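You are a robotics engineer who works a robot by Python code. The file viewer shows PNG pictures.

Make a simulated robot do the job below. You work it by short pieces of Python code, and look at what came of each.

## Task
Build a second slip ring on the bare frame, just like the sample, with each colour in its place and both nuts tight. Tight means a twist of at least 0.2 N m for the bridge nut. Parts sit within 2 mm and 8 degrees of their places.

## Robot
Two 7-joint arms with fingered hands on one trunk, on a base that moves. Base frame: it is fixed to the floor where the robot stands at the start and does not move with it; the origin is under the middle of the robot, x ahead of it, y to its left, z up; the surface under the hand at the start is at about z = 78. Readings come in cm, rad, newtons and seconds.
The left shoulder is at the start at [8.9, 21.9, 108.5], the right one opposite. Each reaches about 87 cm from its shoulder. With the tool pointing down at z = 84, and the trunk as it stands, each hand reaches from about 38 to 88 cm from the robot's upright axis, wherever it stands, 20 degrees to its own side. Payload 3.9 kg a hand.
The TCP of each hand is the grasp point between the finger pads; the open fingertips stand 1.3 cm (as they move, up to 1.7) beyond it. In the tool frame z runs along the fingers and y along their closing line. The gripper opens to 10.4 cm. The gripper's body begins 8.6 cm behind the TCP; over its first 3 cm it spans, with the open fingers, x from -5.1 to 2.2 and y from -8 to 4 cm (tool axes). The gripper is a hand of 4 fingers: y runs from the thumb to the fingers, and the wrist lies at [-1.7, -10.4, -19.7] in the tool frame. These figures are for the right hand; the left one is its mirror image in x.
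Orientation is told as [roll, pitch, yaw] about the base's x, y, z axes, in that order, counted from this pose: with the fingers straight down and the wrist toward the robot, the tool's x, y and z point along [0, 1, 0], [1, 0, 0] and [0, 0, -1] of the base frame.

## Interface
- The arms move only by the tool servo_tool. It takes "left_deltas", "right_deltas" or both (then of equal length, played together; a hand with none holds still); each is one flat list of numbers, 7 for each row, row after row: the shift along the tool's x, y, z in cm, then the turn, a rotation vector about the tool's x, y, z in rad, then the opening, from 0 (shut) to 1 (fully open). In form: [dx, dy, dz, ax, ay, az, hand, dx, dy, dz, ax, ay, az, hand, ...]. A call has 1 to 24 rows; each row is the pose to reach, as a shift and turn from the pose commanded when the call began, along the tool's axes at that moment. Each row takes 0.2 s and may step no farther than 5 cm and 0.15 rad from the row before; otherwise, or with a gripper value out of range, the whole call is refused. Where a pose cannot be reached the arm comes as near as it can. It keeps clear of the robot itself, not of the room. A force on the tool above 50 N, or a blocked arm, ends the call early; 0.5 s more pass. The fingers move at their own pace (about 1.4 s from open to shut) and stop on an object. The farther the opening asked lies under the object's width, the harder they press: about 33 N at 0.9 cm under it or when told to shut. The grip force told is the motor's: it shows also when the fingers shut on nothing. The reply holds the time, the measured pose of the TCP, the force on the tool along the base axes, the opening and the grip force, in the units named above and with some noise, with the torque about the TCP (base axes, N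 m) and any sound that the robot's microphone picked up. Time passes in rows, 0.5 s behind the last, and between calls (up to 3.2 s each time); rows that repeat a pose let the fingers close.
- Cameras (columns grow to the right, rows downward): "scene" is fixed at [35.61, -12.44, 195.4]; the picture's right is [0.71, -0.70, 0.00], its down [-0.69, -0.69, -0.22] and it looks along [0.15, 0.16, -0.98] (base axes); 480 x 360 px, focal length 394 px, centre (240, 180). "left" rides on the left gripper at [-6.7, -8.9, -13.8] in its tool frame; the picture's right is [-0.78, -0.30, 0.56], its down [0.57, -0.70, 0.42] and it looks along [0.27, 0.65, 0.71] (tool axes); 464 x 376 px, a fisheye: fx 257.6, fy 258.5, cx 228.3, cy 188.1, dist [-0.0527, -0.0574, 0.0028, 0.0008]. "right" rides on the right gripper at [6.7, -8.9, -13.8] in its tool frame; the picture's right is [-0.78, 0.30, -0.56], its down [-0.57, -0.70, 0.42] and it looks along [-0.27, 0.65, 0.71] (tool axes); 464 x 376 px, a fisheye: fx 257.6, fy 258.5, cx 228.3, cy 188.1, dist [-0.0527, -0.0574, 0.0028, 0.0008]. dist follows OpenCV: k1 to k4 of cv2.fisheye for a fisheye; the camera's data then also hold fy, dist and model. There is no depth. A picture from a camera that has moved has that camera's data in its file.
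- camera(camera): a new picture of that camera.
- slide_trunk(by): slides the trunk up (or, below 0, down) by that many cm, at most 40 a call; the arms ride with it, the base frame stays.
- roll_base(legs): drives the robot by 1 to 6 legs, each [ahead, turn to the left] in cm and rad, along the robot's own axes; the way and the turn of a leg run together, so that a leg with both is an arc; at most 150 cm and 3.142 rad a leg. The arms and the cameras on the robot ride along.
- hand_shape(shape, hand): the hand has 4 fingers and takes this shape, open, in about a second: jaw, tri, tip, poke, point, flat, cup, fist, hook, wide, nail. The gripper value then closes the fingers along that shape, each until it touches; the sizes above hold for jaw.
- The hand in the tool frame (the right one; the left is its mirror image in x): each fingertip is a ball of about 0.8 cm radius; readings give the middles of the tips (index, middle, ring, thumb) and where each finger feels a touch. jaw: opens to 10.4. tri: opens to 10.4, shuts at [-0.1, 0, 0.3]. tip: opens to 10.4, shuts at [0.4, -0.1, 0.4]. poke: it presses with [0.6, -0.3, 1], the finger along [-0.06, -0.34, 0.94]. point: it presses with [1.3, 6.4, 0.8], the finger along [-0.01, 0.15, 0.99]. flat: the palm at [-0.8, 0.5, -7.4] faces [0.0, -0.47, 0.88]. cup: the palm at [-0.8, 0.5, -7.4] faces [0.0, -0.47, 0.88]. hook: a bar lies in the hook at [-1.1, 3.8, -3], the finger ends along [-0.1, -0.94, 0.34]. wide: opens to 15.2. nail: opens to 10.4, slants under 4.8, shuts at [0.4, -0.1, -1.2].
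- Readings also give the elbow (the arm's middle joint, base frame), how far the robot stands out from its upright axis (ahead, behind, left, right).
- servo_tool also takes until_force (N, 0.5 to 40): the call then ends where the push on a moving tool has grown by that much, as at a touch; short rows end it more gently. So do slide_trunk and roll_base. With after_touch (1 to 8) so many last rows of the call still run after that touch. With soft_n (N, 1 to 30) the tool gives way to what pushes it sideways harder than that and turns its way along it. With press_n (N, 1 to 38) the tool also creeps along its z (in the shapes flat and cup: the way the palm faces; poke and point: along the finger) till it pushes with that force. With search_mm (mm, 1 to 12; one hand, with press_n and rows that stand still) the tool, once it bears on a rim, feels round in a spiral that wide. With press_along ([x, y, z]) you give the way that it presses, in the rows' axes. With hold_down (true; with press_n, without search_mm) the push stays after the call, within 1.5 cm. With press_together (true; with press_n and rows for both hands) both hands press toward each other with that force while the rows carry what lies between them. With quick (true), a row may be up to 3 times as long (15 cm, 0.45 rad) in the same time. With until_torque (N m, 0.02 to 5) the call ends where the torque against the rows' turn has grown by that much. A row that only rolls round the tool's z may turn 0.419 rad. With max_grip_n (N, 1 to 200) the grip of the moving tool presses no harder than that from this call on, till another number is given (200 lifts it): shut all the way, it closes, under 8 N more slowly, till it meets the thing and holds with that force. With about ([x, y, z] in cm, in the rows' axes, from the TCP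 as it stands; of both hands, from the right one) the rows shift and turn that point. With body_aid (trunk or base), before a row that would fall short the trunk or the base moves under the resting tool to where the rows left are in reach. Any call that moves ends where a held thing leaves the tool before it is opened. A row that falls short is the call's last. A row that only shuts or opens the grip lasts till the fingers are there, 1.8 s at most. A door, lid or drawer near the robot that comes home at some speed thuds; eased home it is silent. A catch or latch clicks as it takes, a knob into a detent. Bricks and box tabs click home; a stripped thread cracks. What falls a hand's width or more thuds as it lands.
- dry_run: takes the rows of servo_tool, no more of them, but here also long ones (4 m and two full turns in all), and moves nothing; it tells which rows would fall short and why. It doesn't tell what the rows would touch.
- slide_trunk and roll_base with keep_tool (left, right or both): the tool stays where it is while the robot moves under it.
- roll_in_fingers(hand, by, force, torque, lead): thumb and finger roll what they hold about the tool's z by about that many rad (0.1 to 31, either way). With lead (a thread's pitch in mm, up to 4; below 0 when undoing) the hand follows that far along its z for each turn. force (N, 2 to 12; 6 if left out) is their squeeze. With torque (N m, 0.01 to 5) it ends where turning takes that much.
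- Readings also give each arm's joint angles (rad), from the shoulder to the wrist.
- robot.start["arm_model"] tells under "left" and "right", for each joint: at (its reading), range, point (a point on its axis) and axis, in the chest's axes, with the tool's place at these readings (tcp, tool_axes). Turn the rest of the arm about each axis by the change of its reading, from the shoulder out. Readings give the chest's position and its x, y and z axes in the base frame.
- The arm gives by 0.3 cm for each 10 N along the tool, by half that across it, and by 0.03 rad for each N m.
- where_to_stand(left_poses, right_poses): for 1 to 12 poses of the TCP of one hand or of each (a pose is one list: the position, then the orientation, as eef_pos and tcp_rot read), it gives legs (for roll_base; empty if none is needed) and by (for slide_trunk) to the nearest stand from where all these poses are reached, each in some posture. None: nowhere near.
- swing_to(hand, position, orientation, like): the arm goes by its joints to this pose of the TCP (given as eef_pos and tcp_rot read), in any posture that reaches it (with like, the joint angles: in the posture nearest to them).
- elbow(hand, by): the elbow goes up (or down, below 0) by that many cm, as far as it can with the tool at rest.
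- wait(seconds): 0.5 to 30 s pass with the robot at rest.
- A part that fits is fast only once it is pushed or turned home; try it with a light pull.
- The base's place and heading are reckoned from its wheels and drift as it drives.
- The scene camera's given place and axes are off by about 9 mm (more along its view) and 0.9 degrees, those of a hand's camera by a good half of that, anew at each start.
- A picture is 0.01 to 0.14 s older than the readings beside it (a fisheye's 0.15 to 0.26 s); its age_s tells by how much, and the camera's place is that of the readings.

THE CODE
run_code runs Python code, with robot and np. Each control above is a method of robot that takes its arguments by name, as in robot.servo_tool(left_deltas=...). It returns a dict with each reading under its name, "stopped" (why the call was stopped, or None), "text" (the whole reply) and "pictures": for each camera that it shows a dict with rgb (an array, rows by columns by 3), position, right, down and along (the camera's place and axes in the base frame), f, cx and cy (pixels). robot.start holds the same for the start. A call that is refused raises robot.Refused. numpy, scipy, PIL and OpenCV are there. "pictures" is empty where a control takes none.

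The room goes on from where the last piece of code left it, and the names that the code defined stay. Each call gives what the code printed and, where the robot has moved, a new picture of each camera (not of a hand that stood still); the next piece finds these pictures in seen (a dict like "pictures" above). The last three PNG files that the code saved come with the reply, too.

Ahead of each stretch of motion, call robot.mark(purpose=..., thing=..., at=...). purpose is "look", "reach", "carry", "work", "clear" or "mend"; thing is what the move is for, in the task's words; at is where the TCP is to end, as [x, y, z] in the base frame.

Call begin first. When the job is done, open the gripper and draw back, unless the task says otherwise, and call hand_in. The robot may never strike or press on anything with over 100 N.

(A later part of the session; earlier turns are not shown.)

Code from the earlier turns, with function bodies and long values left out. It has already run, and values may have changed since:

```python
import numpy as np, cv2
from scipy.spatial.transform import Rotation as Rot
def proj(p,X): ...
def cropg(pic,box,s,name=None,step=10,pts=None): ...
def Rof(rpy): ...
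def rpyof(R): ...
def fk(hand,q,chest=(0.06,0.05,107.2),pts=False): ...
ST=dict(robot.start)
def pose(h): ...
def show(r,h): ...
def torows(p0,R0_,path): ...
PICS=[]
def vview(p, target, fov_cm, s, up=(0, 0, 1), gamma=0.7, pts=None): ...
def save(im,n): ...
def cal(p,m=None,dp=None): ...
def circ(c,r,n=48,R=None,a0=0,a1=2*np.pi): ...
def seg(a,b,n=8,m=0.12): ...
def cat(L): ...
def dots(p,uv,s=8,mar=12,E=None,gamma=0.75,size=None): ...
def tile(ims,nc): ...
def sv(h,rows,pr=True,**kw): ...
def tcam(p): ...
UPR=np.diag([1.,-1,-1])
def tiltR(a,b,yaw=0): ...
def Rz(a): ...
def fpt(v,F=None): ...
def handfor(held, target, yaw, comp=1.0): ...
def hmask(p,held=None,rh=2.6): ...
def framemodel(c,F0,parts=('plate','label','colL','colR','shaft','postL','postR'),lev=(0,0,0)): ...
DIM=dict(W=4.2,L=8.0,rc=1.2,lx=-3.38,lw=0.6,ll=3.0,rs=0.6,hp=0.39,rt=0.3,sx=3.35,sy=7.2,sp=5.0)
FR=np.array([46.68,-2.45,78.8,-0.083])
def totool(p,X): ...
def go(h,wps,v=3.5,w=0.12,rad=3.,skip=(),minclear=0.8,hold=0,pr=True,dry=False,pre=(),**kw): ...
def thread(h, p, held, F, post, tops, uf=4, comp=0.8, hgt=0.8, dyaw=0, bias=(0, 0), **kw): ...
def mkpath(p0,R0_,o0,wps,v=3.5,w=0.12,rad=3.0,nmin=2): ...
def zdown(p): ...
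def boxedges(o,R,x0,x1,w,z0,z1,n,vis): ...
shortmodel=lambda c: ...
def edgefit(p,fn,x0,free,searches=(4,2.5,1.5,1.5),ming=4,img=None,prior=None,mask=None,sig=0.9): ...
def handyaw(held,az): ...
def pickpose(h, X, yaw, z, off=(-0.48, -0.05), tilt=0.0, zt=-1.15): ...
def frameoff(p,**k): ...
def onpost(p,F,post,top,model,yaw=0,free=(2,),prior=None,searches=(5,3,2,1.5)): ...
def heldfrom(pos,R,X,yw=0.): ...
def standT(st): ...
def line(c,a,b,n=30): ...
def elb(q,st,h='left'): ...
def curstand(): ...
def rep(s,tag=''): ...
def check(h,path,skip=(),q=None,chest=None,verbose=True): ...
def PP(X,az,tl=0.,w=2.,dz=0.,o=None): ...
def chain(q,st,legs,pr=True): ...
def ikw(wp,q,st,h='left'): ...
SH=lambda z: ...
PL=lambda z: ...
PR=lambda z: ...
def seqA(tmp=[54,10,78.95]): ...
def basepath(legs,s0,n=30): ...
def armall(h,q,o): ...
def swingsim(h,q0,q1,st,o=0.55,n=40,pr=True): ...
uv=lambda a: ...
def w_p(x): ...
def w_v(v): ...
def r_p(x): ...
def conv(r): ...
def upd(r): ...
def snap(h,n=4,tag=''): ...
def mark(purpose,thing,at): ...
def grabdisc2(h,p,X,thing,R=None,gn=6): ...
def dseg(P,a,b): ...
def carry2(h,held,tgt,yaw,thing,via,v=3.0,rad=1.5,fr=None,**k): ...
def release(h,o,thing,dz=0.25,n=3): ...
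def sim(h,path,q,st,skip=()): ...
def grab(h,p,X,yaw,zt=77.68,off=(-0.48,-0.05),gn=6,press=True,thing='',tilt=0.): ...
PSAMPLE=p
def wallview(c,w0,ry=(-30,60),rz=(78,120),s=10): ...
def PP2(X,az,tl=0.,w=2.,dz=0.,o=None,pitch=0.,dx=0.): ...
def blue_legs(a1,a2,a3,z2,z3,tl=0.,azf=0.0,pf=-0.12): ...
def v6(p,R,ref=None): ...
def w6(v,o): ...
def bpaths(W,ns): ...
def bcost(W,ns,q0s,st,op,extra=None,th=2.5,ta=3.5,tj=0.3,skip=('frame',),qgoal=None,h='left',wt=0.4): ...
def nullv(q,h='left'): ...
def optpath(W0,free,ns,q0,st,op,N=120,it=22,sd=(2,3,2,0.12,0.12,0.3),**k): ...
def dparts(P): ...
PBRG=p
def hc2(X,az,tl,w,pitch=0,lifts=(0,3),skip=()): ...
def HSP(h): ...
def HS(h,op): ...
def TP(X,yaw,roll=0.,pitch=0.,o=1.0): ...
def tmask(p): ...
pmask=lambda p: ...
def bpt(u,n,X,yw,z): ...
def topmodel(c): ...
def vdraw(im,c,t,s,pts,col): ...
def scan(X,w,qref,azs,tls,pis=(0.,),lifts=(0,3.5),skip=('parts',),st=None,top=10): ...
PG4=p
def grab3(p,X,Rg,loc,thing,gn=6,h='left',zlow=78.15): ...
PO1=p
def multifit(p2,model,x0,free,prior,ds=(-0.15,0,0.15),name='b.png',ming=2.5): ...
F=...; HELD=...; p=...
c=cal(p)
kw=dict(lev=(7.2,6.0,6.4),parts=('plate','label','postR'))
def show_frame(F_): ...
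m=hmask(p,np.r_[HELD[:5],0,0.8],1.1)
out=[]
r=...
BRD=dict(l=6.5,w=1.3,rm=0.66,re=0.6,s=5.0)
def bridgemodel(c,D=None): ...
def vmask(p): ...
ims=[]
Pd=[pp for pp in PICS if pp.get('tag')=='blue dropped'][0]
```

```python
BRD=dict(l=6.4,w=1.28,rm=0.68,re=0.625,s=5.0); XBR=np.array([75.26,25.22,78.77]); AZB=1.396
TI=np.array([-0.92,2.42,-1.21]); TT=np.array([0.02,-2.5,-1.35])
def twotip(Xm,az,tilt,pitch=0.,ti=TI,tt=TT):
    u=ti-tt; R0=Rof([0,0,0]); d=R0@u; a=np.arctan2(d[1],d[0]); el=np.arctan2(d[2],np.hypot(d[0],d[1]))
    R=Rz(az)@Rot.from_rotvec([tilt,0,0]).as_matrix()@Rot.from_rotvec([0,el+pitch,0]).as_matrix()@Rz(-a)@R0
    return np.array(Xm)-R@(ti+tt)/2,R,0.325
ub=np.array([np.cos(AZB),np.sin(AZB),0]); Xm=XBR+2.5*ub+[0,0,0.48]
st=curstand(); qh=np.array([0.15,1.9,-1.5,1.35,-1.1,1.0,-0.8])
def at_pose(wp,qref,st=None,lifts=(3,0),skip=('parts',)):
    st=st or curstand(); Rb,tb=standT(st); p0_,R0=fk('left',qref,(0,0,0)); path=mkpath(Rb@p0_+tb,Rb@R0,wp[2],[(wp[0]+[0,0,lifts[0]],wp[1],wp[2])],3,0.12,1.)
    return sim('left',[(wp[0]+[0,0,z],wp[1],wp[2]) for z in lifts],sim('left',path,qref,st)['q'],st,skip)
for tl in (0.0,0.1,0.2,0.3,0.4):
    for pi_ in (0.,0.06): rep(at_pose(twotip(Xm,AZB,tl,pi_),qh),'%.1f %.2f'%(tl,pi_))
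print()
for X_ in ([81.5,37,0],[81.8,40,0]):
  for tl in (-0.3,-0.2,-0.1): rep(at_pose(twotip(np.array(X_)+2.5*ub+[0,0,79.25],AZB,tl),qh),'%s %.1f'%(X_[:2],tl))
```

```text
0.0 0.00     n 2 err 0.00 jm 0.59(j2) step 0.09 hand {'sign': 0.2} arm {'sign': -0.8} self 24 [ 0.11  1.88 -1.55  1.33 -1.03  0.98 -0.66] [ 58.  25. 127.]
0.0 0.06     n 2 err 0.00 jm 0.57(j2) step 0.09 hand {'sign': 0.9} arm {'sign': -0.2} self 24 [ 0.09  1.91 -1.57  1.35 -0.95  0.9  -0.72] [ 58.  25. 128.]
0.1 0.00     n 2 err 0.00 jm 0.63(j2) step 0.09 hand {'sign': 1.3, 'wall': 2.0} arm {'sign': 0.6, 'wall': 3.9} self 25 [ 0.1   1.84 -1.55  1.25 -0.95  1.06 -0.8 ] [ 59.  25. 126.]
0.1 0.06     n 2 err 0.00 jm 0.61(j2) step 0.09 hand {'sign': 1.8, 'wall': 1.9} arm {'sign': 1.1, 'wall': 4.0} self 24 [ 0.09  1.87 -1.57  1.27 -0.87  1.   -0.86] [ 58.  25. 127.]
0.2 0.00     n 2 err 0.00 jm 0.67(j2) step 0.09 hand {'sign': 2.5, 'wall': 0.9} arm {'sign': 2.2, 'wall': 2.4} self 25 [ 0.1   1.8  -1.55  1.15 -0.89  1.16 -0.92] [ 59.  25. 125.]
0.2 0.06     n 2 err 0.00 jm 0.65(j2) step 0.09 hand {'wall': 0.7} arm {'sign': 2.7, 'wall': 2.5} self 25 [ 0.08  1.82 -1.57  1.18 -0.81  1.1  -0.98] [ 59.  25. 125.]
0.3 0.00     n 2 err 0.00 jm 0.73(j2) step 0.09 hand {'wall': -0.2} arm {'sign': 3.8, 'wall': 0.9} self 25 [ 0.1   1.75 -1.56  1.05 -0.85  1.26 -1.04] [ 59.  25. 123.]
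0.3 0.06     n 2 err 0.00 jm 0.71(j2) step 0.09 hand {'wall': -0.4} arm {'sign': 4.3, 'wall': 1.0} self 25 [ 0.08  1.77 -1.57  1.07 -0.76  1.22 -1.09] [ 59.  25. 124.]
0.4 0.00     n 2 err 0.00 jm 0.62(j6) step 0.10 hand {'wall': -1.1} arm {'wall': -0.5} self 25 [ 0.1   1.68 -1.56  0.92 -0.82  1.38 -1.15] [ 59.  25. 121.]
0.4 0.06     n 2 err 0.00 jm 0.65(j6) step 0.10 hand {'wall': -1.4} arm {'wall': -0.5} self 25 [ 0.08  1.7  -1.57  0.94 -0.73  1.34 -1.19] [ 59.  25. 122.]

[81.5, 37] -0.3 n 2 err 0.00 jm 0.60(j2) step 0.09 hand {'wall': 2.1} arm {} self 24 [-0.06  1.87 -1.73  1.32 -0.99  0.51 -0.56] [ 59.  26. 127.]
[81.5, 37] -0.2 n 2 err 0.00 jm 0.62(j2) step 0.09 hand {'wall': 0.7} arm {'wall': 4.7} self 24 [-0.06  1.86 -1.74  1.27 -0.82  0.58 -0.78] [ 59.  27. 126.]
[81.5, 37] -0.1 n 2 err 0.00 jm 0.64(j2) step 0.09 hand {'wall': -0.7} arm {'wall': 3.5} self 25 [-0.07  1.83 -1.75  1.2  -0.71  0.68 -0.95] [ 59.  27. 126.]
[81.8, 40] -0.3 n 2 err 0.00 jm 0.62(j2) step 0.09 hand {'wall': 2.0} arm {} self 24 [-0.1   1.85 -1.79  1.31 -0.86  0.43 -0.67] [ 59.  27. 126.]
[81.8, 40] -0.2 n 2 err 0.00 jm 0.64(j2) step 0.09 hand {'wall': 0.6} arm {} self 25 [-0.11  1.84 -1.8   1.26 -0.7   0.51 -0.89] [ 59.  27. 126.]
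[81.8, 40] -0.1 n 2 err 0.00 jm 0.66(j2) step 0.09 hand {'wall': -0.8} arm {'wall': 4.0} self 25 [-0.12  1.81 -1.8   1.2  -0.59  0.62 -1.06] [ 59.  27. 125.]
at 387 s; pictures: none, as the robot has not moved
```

```python
qb=np.array([-0.1,1.85,-1.9,1.42,-1.0,-0.45,-1.75])
for X_ in ([80.5,36],[81.5,36],[81.5,41],[82,41]):
    print(X_); S=scan([*X_,78.95],3.6,qb,(-0.6,-0.4,-0.17,0.05,0.25),(0.,),(0.,),lifts=(0,3),top=5)
```

```text
[80.5, 36]
3.3 az -0.60 tl 0.00 pi 0.00 hand wall 2.8 arm card 3.5 jm 0.63 [-0.15  1.81 -1.94  1.32 -1.31 -0.73 -2.  ]
2.6 az -0.40 tl 0.00 pi 0.00 hand wall 2.3 arm card 2.6 jm 0.62 [-0.13  1.85 -1.92  1.4  -1.19 -0.6  -1.97]
2.2 az 0.25 tl 0.00 pi 0.00 hand wall 2.4 arm card 2.2 jm 0.53 [-0.12  1.94 -1.84  1.6  -0.4  -0.26 -2.28]
1.9 az -0.17 tl 0.00 pi 0.00 hand wall 2.1 arm card 1.9 jm 0.58 [-0.1   1.89 -1.91  1.47 -1.02 -0.46 -1.98]
1.8 az 0.05 tl 0.00 pi 0.00 hand wall 2.2 arm card 1.8 jm 0.55 [-0.09  1.92 -1.9   1.54 -0.78 -0.33 -2.06]
[81.5, 36]
2.3 az -0.60 tl 0.00 pi 0.00 hand wall 1.8 arm card 4.4 jm 0.63 [-0.15  1.8  -1.93  1.28 -1.34 -0.72 -1.95]
1.9 az 0.25 tl 0.00 pi 0.00 hand wall 1.4 arm card 3.0 jm 0.54 [-0.12  1.93 -1.84  1.55 -0.45 -0.23 -2.22]
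1.8 az -0.40 tl 0.00 pi 0.00 hand wall 1.3 arm card 3.4 jm 0.64 [-0.13  1.84 -1.92  1.36 -1.23 -0.59 -1.92]
1.7 az 0.05 tl 0.00 pi 0.00 hand wall 1.2 arm card 2.6 jm 0.56 [-0.09  1.91 -1.89  1.49 -0.84 -0.3  -1.98]
1.6 az -0.17 tl 0.00 pi 0.00 hand wall 1.1 arm card 2.8 jm 0.59 [-0.1   1.88 -1.91  1.43 -1.07 -0.44 -1.92]
[81.5, 41]
2.7 az -0.60 tl 0.00 pi 0.00 hand wall 2.2 arm card 4.5 jm 0.57 [-0.24  1.71 -1.99  1.19 -1.3  -0.84 -1.9 ]
2.3 az 0.25 tl 0.00 pi 0.00 hand wall 1.8 arm card 2.9 jm 0.60 [-0.12  1.87 -1.93  1.44 -0.89 -0.24 -1.74]
2.2 az -0.40 tl 0.00 pi 0.00 hand wall 1.7 arm card 3.6 jm 0.58 [-0.21  1.76 -1.98  1.28 -1.23 -0.7  -1.85]
2.0 az 0.05 tl 0.00 pi 0.00 hand wall 1.5 arm card 2.7 jm 0.62 [-0.15  1.85 -1.94  1.41 -1.03 -0.38 -1.75]
2.0 az -0.17 tl 0.00 pi 0.00 hand wall 1.5 arm card 2.9 jm 0.60 [-0.18  1.81 -1.96  1.36 -1.14 -0.54 -1.79]
[82, 41]
2.2 az -0.60 tl 0.00 pi 0.00 hand wall 1.7 arm card 5.0 jm 0.57 [-0.24  1.7  -1.99  1.16 -1.31 -0.84 -1.88]
1.8 az 0.25 tl 0.00 pi 0.00 hand wall 1.3 arm card 3.3 jm 0.61 [-0.12  1.87 -1.92  1.41 -0.94 -0.22 -1.69]
1.7 az -0.40 tl 0.00 pi 0.00 hand wall 1.2 arm card 4.0 jm 0.59 [-0.21  1.75 -1.98  1.25 -1.24 -0.7  -1.83]
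1.6 az 0.05 tl 0.00 pi 0.00 hand wall 1.1 arm card 3.1 jm 0.63 [-0.15  1.84 -1.94  1.38 -1.06 -0.37 -1.71]
1.5 az -0.17 tl 0.00 pi 0.00 hand wall 1.0 arm card 3.3 jm 0.61 [-0.18  1.8  -1.96  1.33 -1.16 -0.53 -1.76]
at 387 s; pictures: none, as the robot has not moved
```

```python
TL,PI=0.16,0.03
pos,R=pose('left'); qn=np.array(ST['left_joint angles']); st=curstand(); s1=(np.r_[pos[:2],91.],R); qs,_,_=ikw(s1,qn,st)
ed=twotip(Xm,AZB,TL,PI); eh=(ed[0]+[0,0,2.3],ed[1],ed[2])
W0=[v6(*s1),[60,-3,93,0.1,0,0.6],[73,4,96,0.05,0,1.1],[76.5,19,88,0.12,0.05,1.45],v6(eh[0],eh[1])]
Wb=optpath(W0,[1,2,3],[4,5,5,4],qs,st,3.4,th=2.0,ta=2.5,sd=(1.2,2,1.5,0.06,0.06,0.15),it=22,skip=(),wt=2.0)
wps=[w6(Wb[0],0.29)]+[w6(v,0.325) for v in Wb[1:]]
o=chain(qn,st,[('go',wps,('frame',)),('down',[ed],('parts',))])
if min(o[0]['hand'].values())>1.0 and min(o[1]['arm'].values())>1.4 and min(o[0]['arm'].values())>1.4:
    mark('reach','bridge',ed[0])
    r=go('left',wps,v=3.5,w=0.125,rad=1.8,skip=('frame',),hold=2)
    p=snap('left',4,'bridge hover'); q=zdown(p)
    x,i=edgefit(q,bridgemodel(q),np.r_[UPR@XBR,0,0,AZB],(0,1,5),searches=(5,3,2,1.5),mask=vmask(p)); print((UPR@x[:3]).round(2),x[5],i['rms'],i['inl'])
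    save(dots(q,i['uv'],size=600,mar=8,E=i['E']),'a.png')
    print(p['tips'],p['pos'].round(2),p['read'])
```

```text
cost 8.6
[[46.48 -6.6  91.    0.14  0.01  0.2 ]
 [65.8  -0.82 92.46  0.11  0.07  0.45]
 [74.42  6.43 94.02  0.1   0.    0.86]
 [76.06 14.79 89.87  0.14 -0.01  1.08]
 [75.05 27.75 80.36  0.16 -0.03  1.58]]
go           n21 err 0.00 jm 0.19(j6) step 0.10 hand {'sign': 1.9, 'wall': 1.2, 'posts': 1.6} arm {'sign': 3.1, 'wall': 3.1} self 23 [ 0.18  1.9  -1.64  1.26 -0.87  1.1  -0.91] [ 58.  25. 128.]
down         n 2 err 0.00 jm 0.71(j2) step 0.04 hand {'sign': 2.2, 'wall': 1.2} arm {'sign': 1.8, 'wall': 3.0} self 25 [ 0.17  1.83 -1.65  1.21 -0.87  1.08 -0.91] [ 59.  25. 126.]
plan         n22 err 0.00 jm 0.19(j6) step 0.10 hand {'sign': 1.9, 'wall': 1.2, 'posts': 1.0} arm {'sign': 3.1, 'wall': 3.1} self 23 [ 0.18  1.9  -1.64  1.26 -0.87  1.1  -0.91] [ 58.  25. 128.]
stop: None | pos [75.013, 28.05, 80.47] rot [0.154, -0.03, 1.5885] F [0.5, 0.3, -0.1] T [-0.02, 0.01, 0.02] open 3.37 grip 0.1
   > left_mean force: [-0.25, 0.28, -0.43]
   > right_mean force: [-0.31, 0.16, -0.4]
   > left joints allow a turn about the tool's z of: [1.396, -4.538]
[75.21 25.14 78.77] 1.4035370349235419 0.2947948368814656 0.9922480620155039
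[[-0.88  2.3  -1.26]
 [ 1.09 -0.3  -4.59]
 [ 3.01 -0.65 -5.39]
 [-0.03 -2.6  -1.3 ]] [74.88 28.02 80.49] [75.013 28.05  80.47 ]
at 392 s; pictures: scene, left, a.png
```

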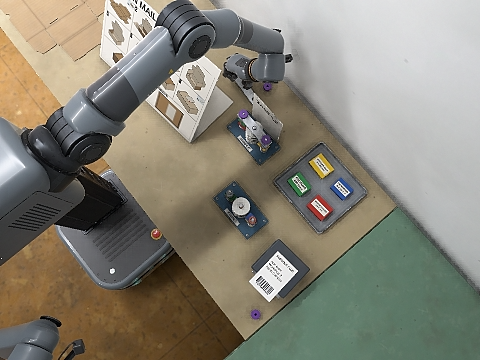

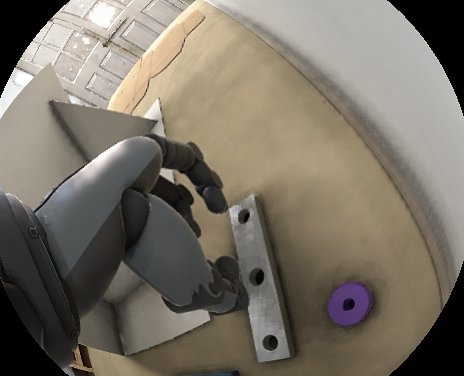

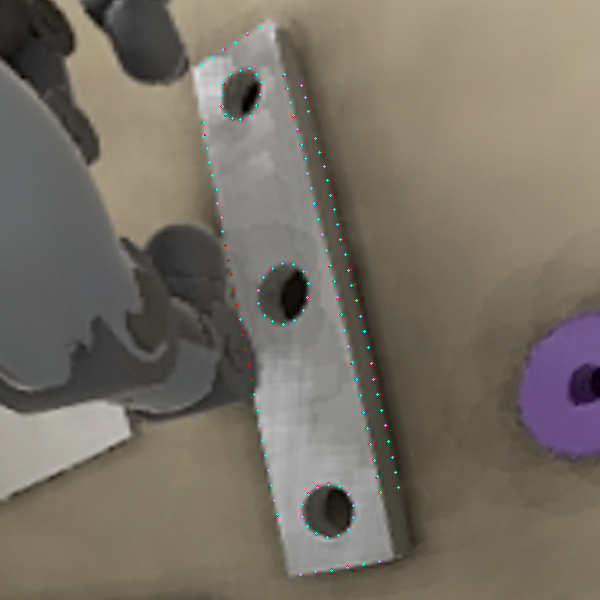

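```python
PBH=p; XB_=UPR@x[:3]; AZ_=x[5]; ti=np.array([-0.9,2.33,-1.23]); tt=np.array([-0.02,-2.58,-1.32])
TT2=lambda C,az,tl,z:twotip(np.array([C[0]+2.5*np.cos(az),C[1]+2.5*np.sin(az),z]),az,tl,PI,ti,tt)
path=[TT2(XB_,AZ_,TL,z) for z in (80.9,80.2,79.7,79.4,79.2,79.05)]
mark('reach','bridge',path[-1][0])
r=sv('left',torows(p['pos'],p['R'],path),until_force=3)
pos,R=pose('left'); zt=(pos+R@(ti+tt)/2)[2]; print('tips z',zt)
wd=[TT2([76.6,29.5],1.3,0.08,zt),TT2([80.6,36],1.0,0.0,zt)]; pc=TT2(XB_,AZ_,TL,zt)
pth=mkpath(pc[0],pc[1],0.325,wd,1.6,0.08,1.5); rep(sim('left',pth,ST['left_joint angles'],curstand()))
```

```text
stop: stopped in row 6 (left hand): the force on the tool changed by as much as was asked; the commanded pose now lies on the row's line, as far along as the tool got | pos [75.09, 27.691, 78.34] rot [0.155, -0.019, 1.5795] F [-0.3, -1.7, 1.0] T [0.03, -0.06, 0.02] open 3.35 grip 0.0
   > left_touch: [[-1.14, 2.87, -0.59], -, -, -]
   > left joints allow a turn about the tool's z of: [1.396, -4.538]
   > stopped in row 6 (left hand): the force on the tool changed by as much as was asked; the commanded pose now lies on the row's line, as far along as the tool got
   tips [[-0.88, 2.3, -1.26], [1.09, -0.3, -4.59], [3.01, -0.65, -5.39], [-0.03, -2.6, -1.3]]
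tips z 79.52611044508708
             n10 err 0.00 jm 0.66(j2) step 0.08 hand {'sign': 2.6, 'wall': 1.4} arm {'sign': 1.6, 'wall': 3.4} self 25 [-0.07  1.89 -1.75  1.31 -0.82  0.48 -1.24] [ 58.  27. 127.]
at 394 s; pictures: scene, left
```

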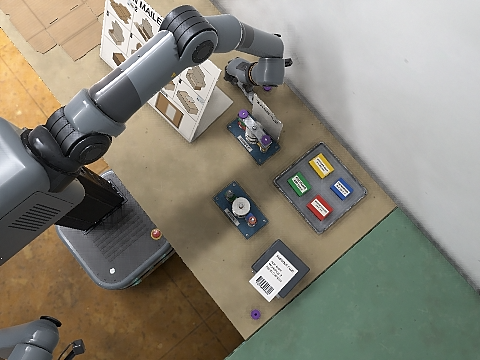

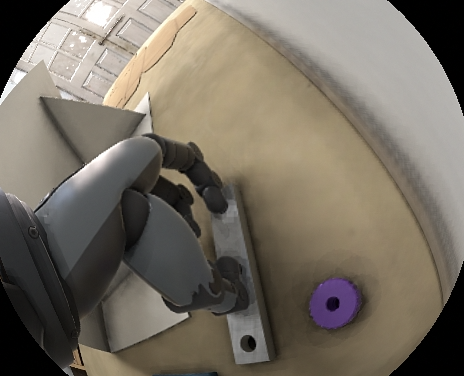

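```python
mark('carry','bridge',wd[-1][0])
pth=[pc,pc]+mkpath(pc[0],pc[1],0.325,wd,1.4,0.07,1.5)
r=sv('left',torows(pc[0],pc[1],pth),press_n=4,press_along=[float(a) for a in pc[1].T@[0,0,-1.]])
p=snap('left',4,'bridge dragged'); q=zdown(p)
x,i=edgefit(q,bridgemodel(q),np.r_[UPR@[80.6,36,78.77],0,0,1.0],(0,1,5),searches=(6,4,2,1.5),mask=vmask(p)); print((UPR@x[:3]).round(2),x[5],i['rms'],i['inl'])
save(dots(q,i['uv'],size=600,mar=20,E=i['E']),'a.png')
```

```text
stop: None | pos [81.725, 38.319, 78.22] rot [-0.001, 0.009, 1.1755] F [-0.5, -1.1, 3.7] T [0.08, -0.07, 0.02] open 3.39 grip 0.0
   > left_touch: [[-0.95, 2.9, -0.67], -, -, -]
   > left joints allow a turn about the tool's z of: [0.524, -1.222]
   tips [[-0.96, 2.44, -1.17], [1.09, -0.3, -4.59], [3.01, -0.65, -5.39], [-0.03, -2.6, -1.3]]
[80.62 35.95 78.77] 0.9523898628680659 0.3144672679323214 0.9795918367346939
at 397 s; pictures: scene, left, a.png
```

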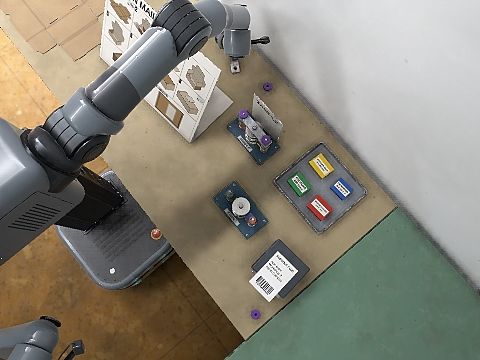

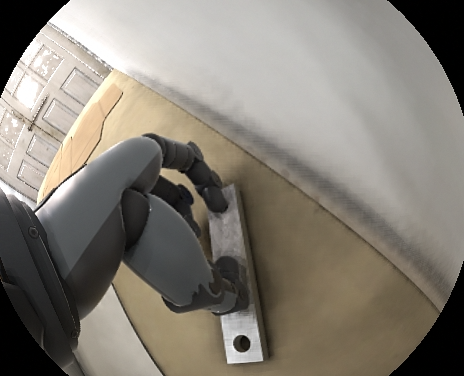

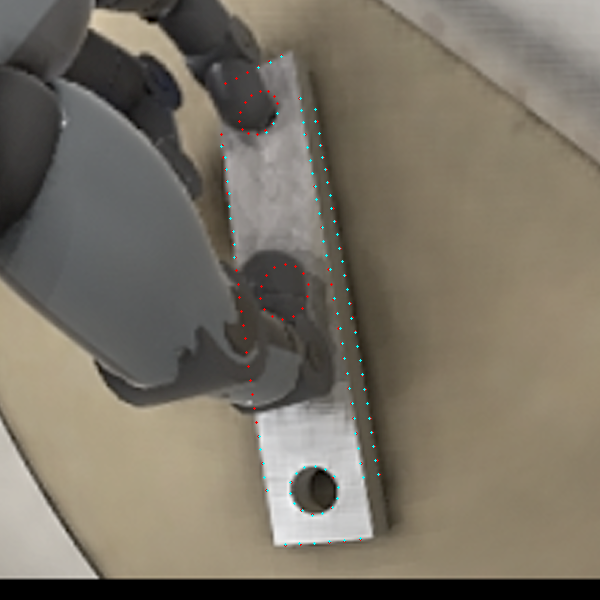

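```python
XB_=UPR@x[:3]; AZ_=x[5]; YB=AZ_-np.pi/2+0.15
pos,R=pose('left'); qn=np.array(ST['left_joint angles']); st=curstand(); print(qn)
s1=(pos+[0,0,1.6],R); qs,_,_=ikw(s1,qn,st)
ed=pickpose('left',XB_,YB,77.7,(-0.43,-0.1)); eh=(ed[0]+[0,0,2.6],ed[1])
W0=[v6(*s1),[81,37.5,80.5,0,0,0.6],[80.8,36.8,80.5,0,0,0.05],v6(*eh)]
Wb=optpath(W0,[1,2],[5,5,5],qs,st,3.7,th=1.6,ta=3.0,sd=(0.8,1.5,0.5,0.1,0.1,0.1),it=20,wt=1.0,qgoal=np.array([-0.15,1.85,-1.94,1.35,-1.3,-0.73,-2.0]))
wps=[w6(Wb[0],0.325)]+[w6(v,0.36) for v in Wb[1:]]
o=chain(qn,st,[('turn',wps,()),('down',[(ed[0],ed[1],0.36)],())]); print(o[0]['Q'][::2].round(2)); qg=o[1]['q']
Hn=np.array([-0.45,-0.1,-1.15,0,0,np.pi-0.15]); d_=tiltR(0,0,Hn[5])[:,0]
EXB=(np.array([Hn[:3]+d_*s+[0,0,0.4] for s in (-5.3,-3.5,-1.7,0,1.7,3.5,5.3)]),np.full(7,1.5))
pe,Re=handfor(Hn,fpt([0,0,11.4]),handyaw(Hn,FR[3]+np.pi/2+np.pi)); print(rpyof(Re))
s2=(ed[0]+[0,0,2.2],ed[1]); qs2,_,_=ikw(s2,qg,st)
W0=[v6(*s2),[80,33,82.5,0.1,0.1,0.3],[79.5,22,88,0.1,0.05,0.6],[76,4,97,0,0,0.4],[58,-2,93.5,0,0,0.15],v6(pe+[0,0,1.5],Re)]
Wr=optpath(W0,[1,2,3,4],[6,5,6,6,4],qs2,st,2.8,th=2.0,ta=3.0,extra=EXB,sd=(1.2,2.5,1.5,0.06,0.06,0.2),it=25,skip=(),wt=3)
o2=chain(qg,st,[('back',[w6(v,0.27) for v in Wr]+[(pe,Re,0.27)],('frame',))]); print(o2[0]['Q'][::2].round(2))
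```

```text
[-0.087  1.89  -1.726  1.3   -0.836  0.487 -1.223]
cost 5.3
[[81.72 38.32 79.82 -0.    0.01  1.18]
 [81.46 37.99 79.97 -0.01  0.04  0.89]
 [80.92 37.38 79.72 -0.01  0.05  0.07]
 [80.91 36.29 80.3   0.    0.   -0.47]]
turn         n17 err 0.00 jm 0.57(j2) step 0.14 hand {'wall': 1.6} arm {'card': 3.0} self 24 [-0.14  1.88 -1.95  1.36 -1.38 -0.75 -1.97] [ 58.  27. 127.]
down         n 2 err 0.00 jm 0.61(j3) step 0.05 hand {'wall': 2.8} arm {'card': 4.7} self 25 [-0.14  1.81 -1.95  1.3  -1.33 -0.75 -1.99] [ 59.  28. 125.]
[[-0.09  1.93 -1.73  1.34 -0.83  0.47 -1.25]
 [-0.11  1.98 -1.75  1.43 -0.88  0.28 -1.37]
 [-0.12  1.99 -1.77  1.47 -0.95  0.1  -1.48]
 [-0.04  1.99 -1.87  1.49 -1.1  -0.06 -1.52]
 [-0.07  1.97 -1.89  1.48 -1.19 -0.23 -1.61]
 [-0.09  1.95 -1.91  1.46 -1.27 -0.39 -1.7 ]
 [-0.11  1.93 -1.93  1.43 -1.3  -0.56 -1.84]
 [-0.13  1.9  -1.95  1.38 -1.35 -0.7  -1.93]
 [-0.14  1.88 -1.95  1.36 -1.38 -0.75 -1.97]]
[0.         0.         0.06971813]
cost 13.7
[[80.91 36.29 79.9   0.    0.   -0.47]
 [80.83 31.22 81.08  0.02  0.11  0.69]
 [80.15 20.27 86.44  0.05  0.03  0.71]
 [73.99  3.93 97.77  0.   -0.    0.59]
 [58.1  -1.71 95.13  0.02 -0.01  0.33]
 [46.77 -1.84 90.62  0.    0.    0.07]]
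back         n31 err 0.00 jm 0.32(j4) step 0.28 hand {'sign': 2.5, 'wall': 1.7} arm {'card': 2.6} self 22 [ 0.6   1.75 -0.98  2.18 -2.07  1.62 -0.7 ] [ 58.  20. 126.]
[[-0.14  1.86 -1.95  1.34 -1.35 -0.74 -1.98]
 [-0.09  1.94 -1.92  1.44 -1.32 -0.56 -1.88]
 [-0.05  2.   -1.88  1.49 -1.27 -0.35 -1.78]
 [-0.    2.04 -1.84  1.52 -1.25 -0.12 -1.63]
 [ 0.33  2.07 -2.06  1.5  -1.18  0.11 -1.58]
 [ 0.35  2.07 -1.99  1.48 -1.13  0.33 -1.47]
 [ 0.37  2.13 -1.77  1.51 -1.35  0.6  -1.26]
 [ 0.42  2.16 -1.6   1.53 -1.46  0.83 -1.19]
 [ 0.47  2.21 -1.46  1.6  -1.54  0.99 -1.14]
 [ 0.52  2.22 -1.31  1.63 -1.59  1.16 -1.13]
 [ 0.56  2.19 -1.17  1.67 -1.64  1.3  -1.1 ]
 [ 0.58  2.15 -1.09  1.83 -1.72  1.37 -0.99]
 [ 0.6   2.05 -1.01  1.95 -1.8   1.48 -0.9 ]
 [ 0.61  1.94 -0.97  2.09 -1.9   1.54 -0.8 ]
 [ 0.61  1.81 -0.97  2.18 -2.02  1.61 -0.72]
 [ 0.6   1.75 -0.98  2.18 -2.07  1.62 -0.7 ]]
at 397 s; pictures: none, as the robot has not moved
```

```python
mark('reach','bridge',ed[0])
r=go('left',wps,v=2.5,w=0.125,rad=0.8,pre=(0.5,),hold=2,minclear=0.8)
print(ST['left_joint angles'])
p=snap('left',4,'bridge hover 2'); q=zdown(p)
x,i=edgefit(q,bridgemodel(q),np.r_[UPR@XB_,0,0,AZ_],(0,1,5),searches=(5,3,2,1.5),mask=vmask(p)); XB2_=UPR@x[:3]; AZ2=x[5]; print(XB2_.round(2),AZ2,i['rms'],i['inl'],i['sd'],'tool',totool(p,XB2_).round(2))
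save(dots(q,i['uv'],size=600,mar=8,E=i['E']),'a.png'); print(p['tips'])
```

```text
plan         n19 err 0.00 jm 0.58(j2) step 0.12 hand {'wall': 1.6} arm {'card': 3.0, 'wall': 4.9} self 24 [-0.11  1.88 -1.99  1.36 -1.38 -0.75 -1.97] [ 58.  27. 127.]
stop: None | pos [80.921, 36.225, 80.08] rot [-0.002, 0.008, -0.4655] F [-0.3, -0.2, 0.4] T [-0.03, -0.02, 0.02] open 3.64 grip 0.1
   > left_mean force: [0.0, 0.07, -0.02]
   > right_mean force: [-0.08, 0.01, 0.04]
   > left joints allow a turn about the tool's z of: [1.571, -0.873]
[-0.244, 1.883, -1.84, 1.361, -1.386, -0.74, -1.962]
[80.65 35.89 78.77] 0.9480935582921393 0.20366896383667263 1.0 [0.01445382 0.01552481 0.00447145] tool [-0.42 -0.04  1.37]
[[-0.93  2.45 -1.23]
 [ 1.09 -0.3  -4.59]
 [ 3.01 -0.65 -5.39]
 [ 0.01 -2.72 -1.28]]
at 401 s; pictures: scene, left, a.png
```

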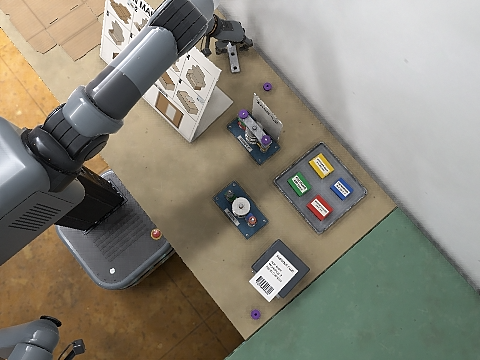

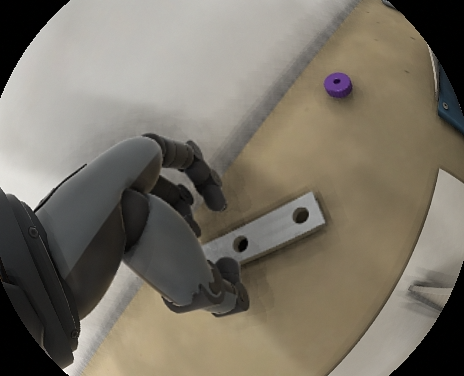

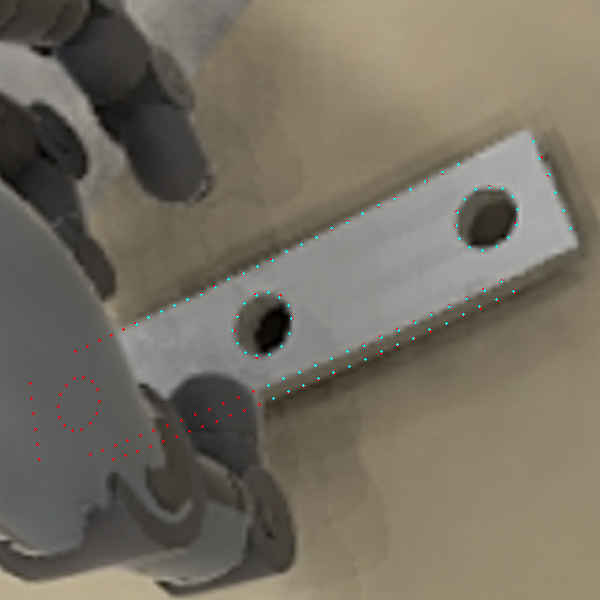

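```python
Rg=Rof([0,0,AZ2-np.pi/2+0.19])
r,pg=grab3(p,XB2_,Rg,np.array([-0.44,-0.13,-1.2]),'bridge',gn=6.5)
if r['left_gripper_force']>3:
    mark('carry','bridge',pe-[0,0,3.3])
    r=sv('left',[0,0,-0.5,0,0,0,0, 0,0,-1.2,0,0,0,0, 0,0,-1.9,0,0,0,0, 0,0,-2.2,0,0,0,0, 0,0,-2.2,0,0,0,0])
    x0=heldfrom(pg-[0,0,0.15],Rg,XB2_,AZ2); print(x0.round(2))
    p2=snap('left',3,'bridge lifted'); tc=tcam(p2)
    HELD,i=edgefit(tc,bridgemodel(tc),x0,(0,1,2,3,4,5),mask=vmask(p2),prior=(0.3,0.3,0.15,0.08,0.15,0.15),searches=(6,4,2,1.5,1.5)); print(HELD.round(3),i['rms'],i['inl'],i['sd'].round(3))
    save(dots(tc,i['uv'],size=700,mar=10,E=i['E']),'b.png')
```

```text
down [80.963, 36.105, 77.75] [0.8, 0.5, -0.3] None
stop: None | pos [80.913, 36.105, 77.46] rot [-0.004, 0.003, -0.4335] F [0.6, 0.3, 2.5] T [-0.04, 0.02, 0.04] open 2.24 grip 7.1
   > left_mean force: [0.02, 0.28, 2.22]
   > left_touch: [[-0.7, 1.21, -0.85], -, -, [-0.32, -1.4, -1.09]]
   > right_mean force: [-0.05, -0.11, -0.18]
   > left joints allow a turn about the tool's z of: [1.396, -0.873]
   tips [[-0.86, 1.73, -1.19], [1.15, -0.36, -5.18], [2.98, -0.68, -6.01], [-0.02, -2.0, -1.43]]
stop: None | pos [81.031, 36.227, 79.64] rot [-0.004, 0.003, -0.4335] F [-0.5, 0.2, -0.1] T [0.01, 0.02, 0.01] open 2.19 grip 6.5
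   > left_touch: [[-0.58, 1.17, -0.93], -, -, [-0.09, -1.41, -1.21]]
   > left joints allow a turn about the tool's z of: [1.571, -0.873]
   tips [[-0.86, 1.73, -1.19], [1.11, -0.17, -5.75], [3.0, -0.46, -6.42], [0.01, -2.0, -1.32]]
[-0.44 -0.13 -1.2   0.    0.   -0.19]
[-0.33  -0.01  -1.225 -0.005  0.008 -0.213] 0.2427549141715064 1.0 [0.035 0.048 0.077 0.025 0.028 0.017]
at 405 s; pictures: scene, left, b.png
```

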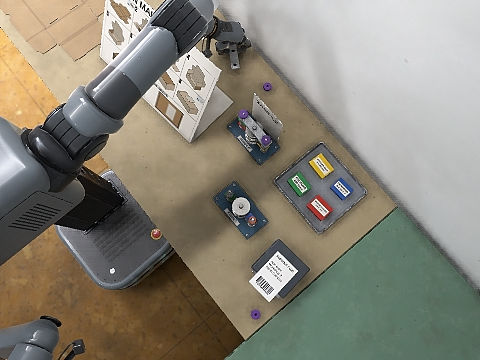

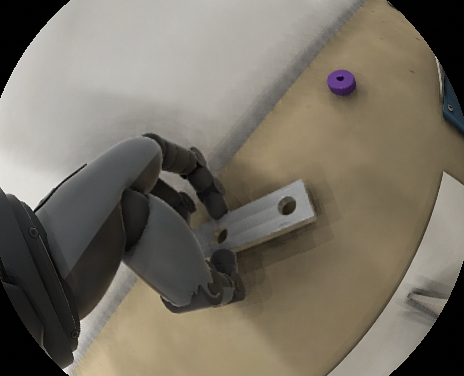

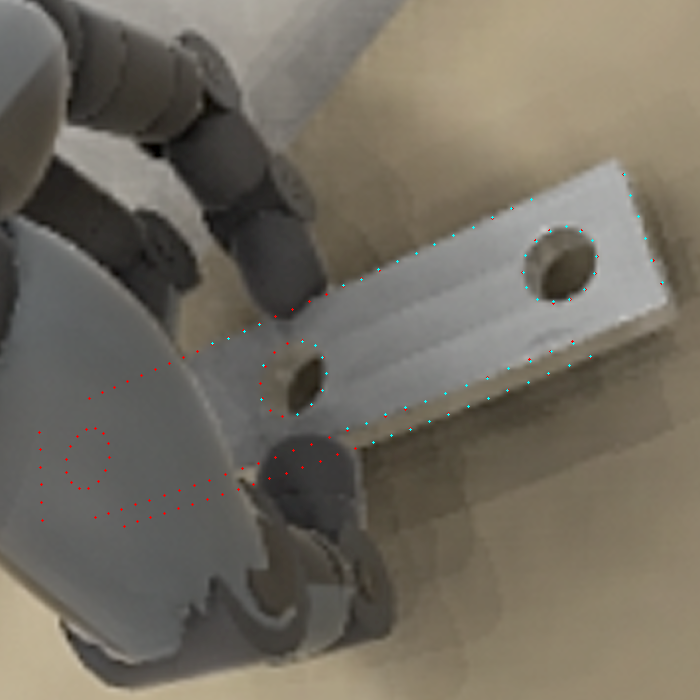

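```python
H0=HELD.copy(); H0[2]=-1.15; yb=handyaw(H0,FR[3]+np.pi/2); pe,Re=handfor(H0,fpt([0,0,11.3]),yb); print(yb)
Wr[-1]=v6(pe+[0,0,1.6],Re)
mark('carry','bridge',pe-[0,0,3.3])
r=go('left',[w6(v,0) for v in Wr[1:3]],v=3.0,w=0.11,rad=1.5)
print(ST['left_joint angles'])
if not r['stopped'] and r['left_gripper_force']>3:
    r=go('left',[w6(v,0) for v in Wr[3:]]+[(pe,Re,0)],v=3.2,w=0.11,rad=1.8,skip=('frame',),hold=2)
    if not r['stopped']:
        p=snap('left',4,'bridge over frame'); tc=tcam(p)
        HELD,i=edgefit(tc,bridgemodel(tc),H0,(0,1,2,3,4,5),mask=vmask(p),prior=(0.3,0.3,0.15,0.08,0.15,0.15),searches=(6,4,2,1.5,1.5)); print(HELD.round(3),i['rms'],i['inl'],i['sd'].round(3))
        save(dots(tc,i['uv'],size=700,mar=10,E=i['E']),'b.png')
```

```text
0.1324015532660292
plan         n17 err 0.00 jm 0.42(j2) step 0.21 hand {'wall': 1.7} arm {'card': 2.7} self 23 [ 0.25  2.14 -1.51  1.52 -1.39  0.77 -1.2 ] [ 56.  27. 134.]
stop: None | pos [80.038, 20.417, 86.47] rot [0.046, 0.03, 0.7075] F [0.3, 0.2, -0.4] T [-0.03, 0.0, -0.03] open 2.18 grip 6.4
   > left_touch: [[-0.66, 1.16, -1.16], -, -, [-0.13, -1.38, -1.21]]
   > left joints allow a turn about the tool's z of: [0.698, -2.094]
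[0.155, 2.159, -1.449, 1.531, -1.368, 0.733, -1.197]
plan         n21 err 0.00 jm 0.30(j6) step 0.09 hand {'sign': 2.5, 'wall': 2.6} arm {} self 22 [ 0.34  1.67 -0.68  2.15 -2.09  1.71 -0.68] [ 58.  20. 123.]
stop: None | pos [46.595, -2.012, 88.96] rot [-0.007, 0.012, 0.1395] F [-0.4, -0.3, -0.5] T [0.0, 0.0, -0.02] open 2.17 grip 6.4
   > left_mean force: [0.24, -0.25, -0.79]
   > left_touch: [[-0.67, 1.2, -1.02], -, -, [-0.11, -1.4, -1.12]]
   > right_mean force: [-0.09, 0.3, -0.01]
   > left joints allow a turn about the tool's z of: [3.316, -4.189]
[-0.322 -0.027 -1.138 -0.032 -0.006 -0.213] 0.2397246909881468 0.971830985915493 [0.031 0.044 0.068 0.026 0.022 0.013]
at 413 s; pictures: scene, left, b.png
```

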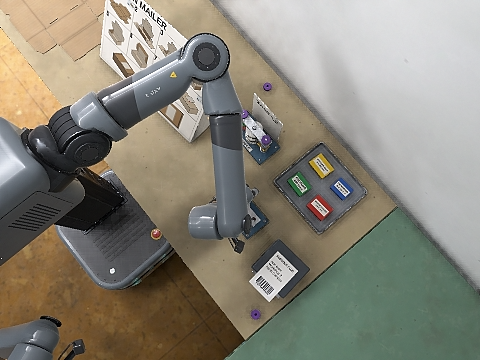

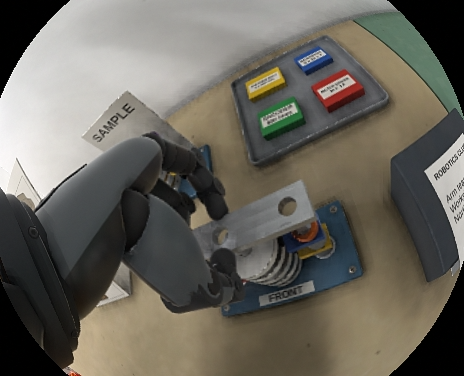

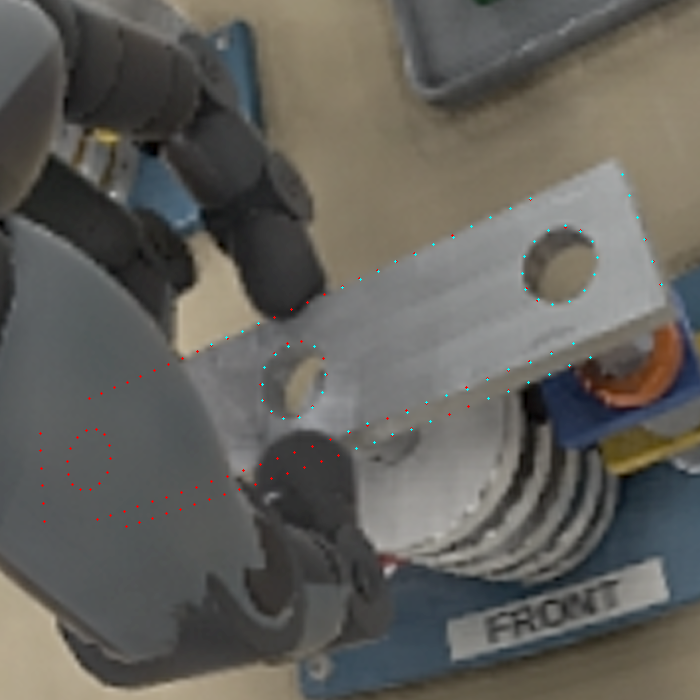

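```python
def boxmask(p,held,l,w,h):
    m=hmask(p).astype(np.uint8); c=tcam(p); R=tiltR(*held[3:6])
    P_=np.array([held[:3]+R@[a,b,z] for a in np.linspace(-l,l,9) for b in(-w,w) for z in(0,-h)])
    cv2.fillConvexPoly(m,cv2.convexHull(proj(c,P_).round().astype(np.int32)),1); return cv2.dilate(m,np.ones((3,3),np.uint8))>0
def framemodel2(c,F0,disc=True,**k):
    f1=framemodel(c,F0,**k); v=(c['position']-F0[:3])@Rz(F0[3]); a=np.arctan2(v[1],v[0])+F0[3]
    def fn(F):
        L=[f1(F)]+[circ(fpt([sx*DIM['sx'],sy*DIM['sy'],0.03],F),0.4,10) for sx in(-1,1) for sy in(-1,1)]
        return cat(L)
    return fn
m=boxmask(p,HELD,6.4,1.28,0.8); c=cal(p); kw=dict(lev=(7.2,6.0,7.2),parts=('plate','label')); outs=[]
dp=0.5*(p['pos']-p['read'])
for dy in (-0.15,0,0.15):
    F0=FR+np.r_[dp,0]+[0.05,0.05+dy,0,0]; Fx,j=edgefit(c,framemodel2(c,F0,**kw),F0,(0,1,2,3),searches=(2.5,2,1.5,1.2),mask=m,prior=(0.3,0.3,0.08,0.002),ming=2.5); print(Fx.round(3),round(j['rms'],2),j['ok'].sum(),j['sd'].round(3)); outs.append((j['ok'].sum(),Fx,j))
_,F,j=max(outs,key=lambda a:a[0])
def relbridge(p,held,F):
    Rw=p['R']@tiltR(*held[3:6]); top=p['pos']+p['R']@held[:3]; Rf=Rz(F[3]).T@Rw
    for s in(-5,0,5): print('hole',s,((top+Rw[:,0]*s-F[:3])@Rz(F[3])).round(2))
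    print('axis',Rf[:,2].round(3),'yaw err %.3f'%(np.arctan2(Rf[1,0],Rf[0,0])-np.pi/2))
relbridge(p,HELD,F)
im=cropg(p,(205,170,375,325),6,step=0); im=(255*(im/255.)**0.7).astype(np.uint8)
X_=np.r_[framemodel2(c,F,**kw)(F)[0],circ(fpt([0,0,7.2],F),2.48,60)[0],circ(fpt([0,0,7.2],F),0.64,20)[0],circ(fpt([0,-5,7.2],F),0.98,24)[0]]
for u in proj(c,X_): cv2.circle(im,(int((u[0]-205)*6),int((u[1]-170)*6)),1,(255,0,0),-1)
save(im,'a.png')
```

```text
[46.823 -2.368 78.81  -0.081] 0.37 62 [0.023 0.034 0.072 0.002]
[46.845 -2.103 78.824 -0.08 ] 0.39 75 [0.023 0.027 0.065 0.002]
[46.845 -2.101 78.823 -0.08 ] 0.37 74 [0.023 0.027 0.065 0.002]
hole -5 [-0.05 -5.33 11.22]
hole 0 [-0.07 -0.33 11.19]
hole 5 [-0.1   4.67 11.17]
axis [-0.024  0.004  1.   ] yaw err 0.005
at 413 s; pictures: a.png
```

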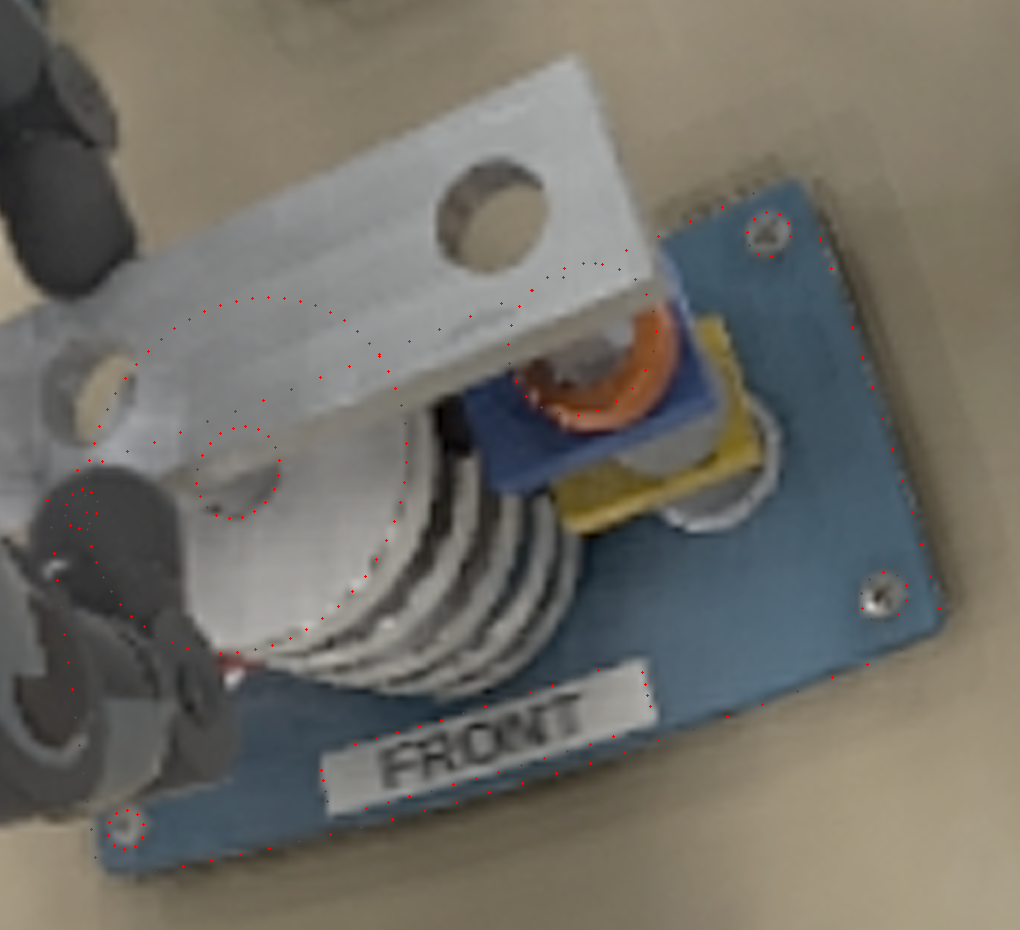

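```python
r=thread('left',p,HELD,F,0,[11.0,10.7,10.35,9.95,9.6,9.3,9.05,8.8,8.55,8.3,8.12],dyaw=-0.005)
p2=snap('left',3,'bridge down'); tc=tcam(p2)
H2,i=edgefit(tc,bridgemodel(tc),HELD,(0,1,2,3,4,5),mask=vmask(p2),prior=(0.2,0.2,0.1,0.05,0.1,0.1),searches=(3,2,1.5,1.5)); print(H2.round(3),i['rms'],i['inl'])
c2=cal(p2); F0=FR+np.r_[0.5*(p2['pos']-p2['read']),0]+[0.1,0.15,0,0]
F2,j=edgefit(c2,framemodel2(c2,F0,**kw),F0,(0,1,2,3),searches=(2.5,2,1.5,1.2),mask=boxmask(p2,H2,6.4,1.28,0.8),prior=(0.3,0.3,0.08,0.002),ming=2.5); print(F2.round(3),j['ok'].sum())
relbridge(p2,H2,F2)
im=cropg(p2,(190,160,375,325),5,step=0); save((255*(im/255.)**0.7).astype(np.uint8),'a.png')
```

```text
stop: None | pos [46.763, -1.909, 85.89] rot [-0.001, 0.017, 0.1295] F [0.0, -0.1, 0.4] T [0.0, 0.04, 0.02] open 2.15 grip 6.6
   > left_touch: [[-0.58, 1.24, -1.03], -, -, [-0.11, -1.39, -1.16]]
   > left joints allow a turn about the tool's z of: [3.316, -4.189]
   tips [[-0.86, 1.73, -1.19], [1.11, -0.17, -5.75], [3.0, -0.46, -6.42], [0.01, -2.0, -1.32]]
[-0.324 -0.046 -1.156 -0.033 -0.004 -0.213] 0.25312499389316045 0.9285714285714286
[46.861 -2.09  78.861 -0.08 ] 72
hole -5 [ 0.03 -5.07  8.12]
hole 0 [ 0.04 -0.07  8.14]
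hole 5 [0.05 4.93 8.16]
axis [-0.017 -0.004  1.   ] yaw err -0.002
at 416 s; pictures: scene, left, a.png
```

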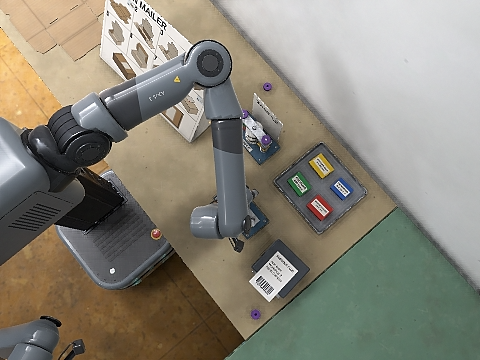

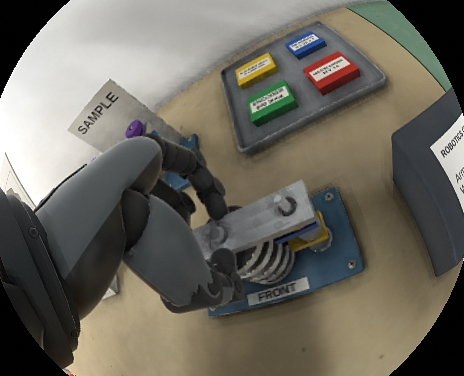

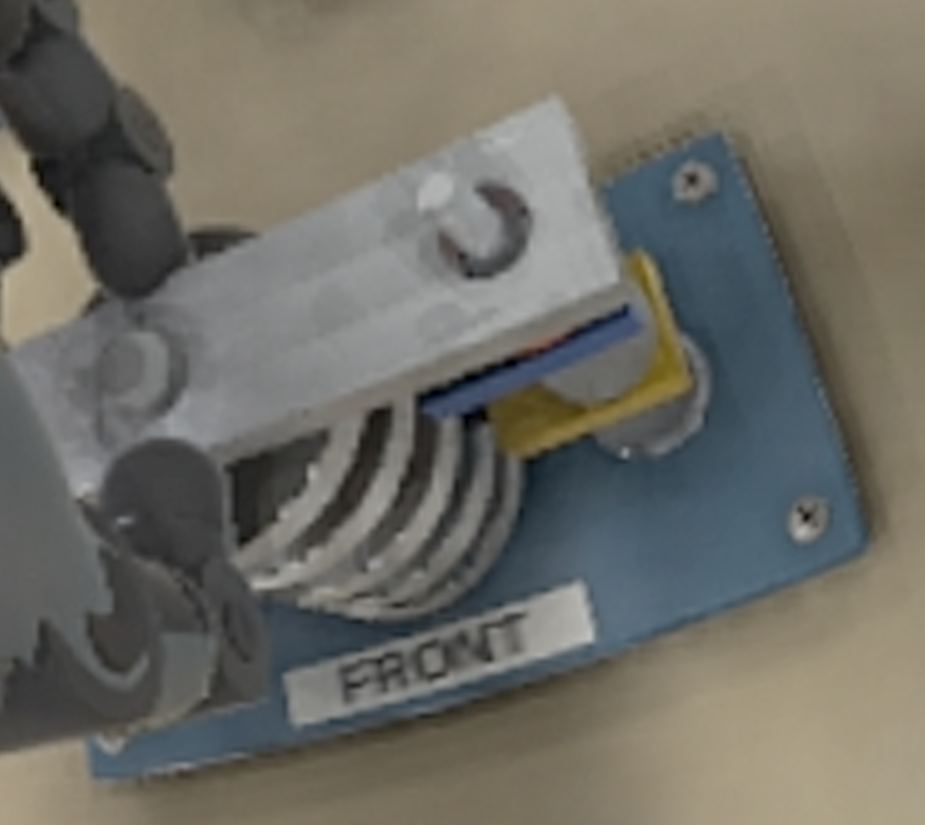

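```python
r=release('left',0.36,'bridge',dz=0.15,n=4); show(r,'left')
p2=snap('left',3,'bridge released'); c2=cal(p2); F0=FR+np.r_[0.5*(p2['pos']-p2['read']),0]+[0.1,0.15,0,0]
F2,j=edgefit(c2,framemodel2(c2,F0,**kw),F0,(0,1,2,3),searches=(2.5,2,1.5,1.2),mask=boxmask(p2,H2,6.4,1.28,0.8),prior=(0.3,0.3,0.08,0.002),ming=2.5); print(F2.round(3),j['ok'].sum())
q=zdown(p2); x,i=edgefit(q,bridgemodel(q),np.r_[UPR@fpt([0,0,8.05],F2),0,0,F2[3]+np.pi/2],(0,1,2,5),searches=(3,2,1.5),mask=vmask(p2),prior=(0.05,0.05,0.3,0.02)); print('bridge',((UPR@x[:3]-F2[:3])@Rz(F2[3])).round(2),i['rms'],i['inl'])
N1=[80.42,20.15,79.1]
ims=[vview(cal(pp),[N1[0],N1[1],78.7],(5,5),80,gamma=0.7) for pp in (PG4,PBH,PO1,PICS[[k for k,a in enumerate(PICS) if a.get('tag')=='bridge hover 2'][0]])]
ims+=[vview(cal(pp),[65.2,6.3,87.4],(5,5),80,gamma=0.7) for pp in (PSAMPLE,PICS[92],PICS[86],PICS[87])]
save(tile(ims,4),'a.png')
```

```text
stop: None | pos [46.843, -1.917, 86.08] rot [-0.001, 0.017, 0.1295] F [-0.3, 0.3, 0.4] T [0.0, 0.03, -0.01] open 3.65 grip 0.1
   > left_mean force: [-0.02, 0.18, -0.33]
   > right_mean force: [0.17, -0.09, -0.02]
   > left joints allow a turn about the tool's z of: [3.316, -4.189]
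[46.697 -2.093 78.765 -0.08 ] 66
bridge [ 0.06 -0.1   8.07] 0.33385175440354176 0.9382716049382716
at 417 s; pictures: scene, left, a.png
```

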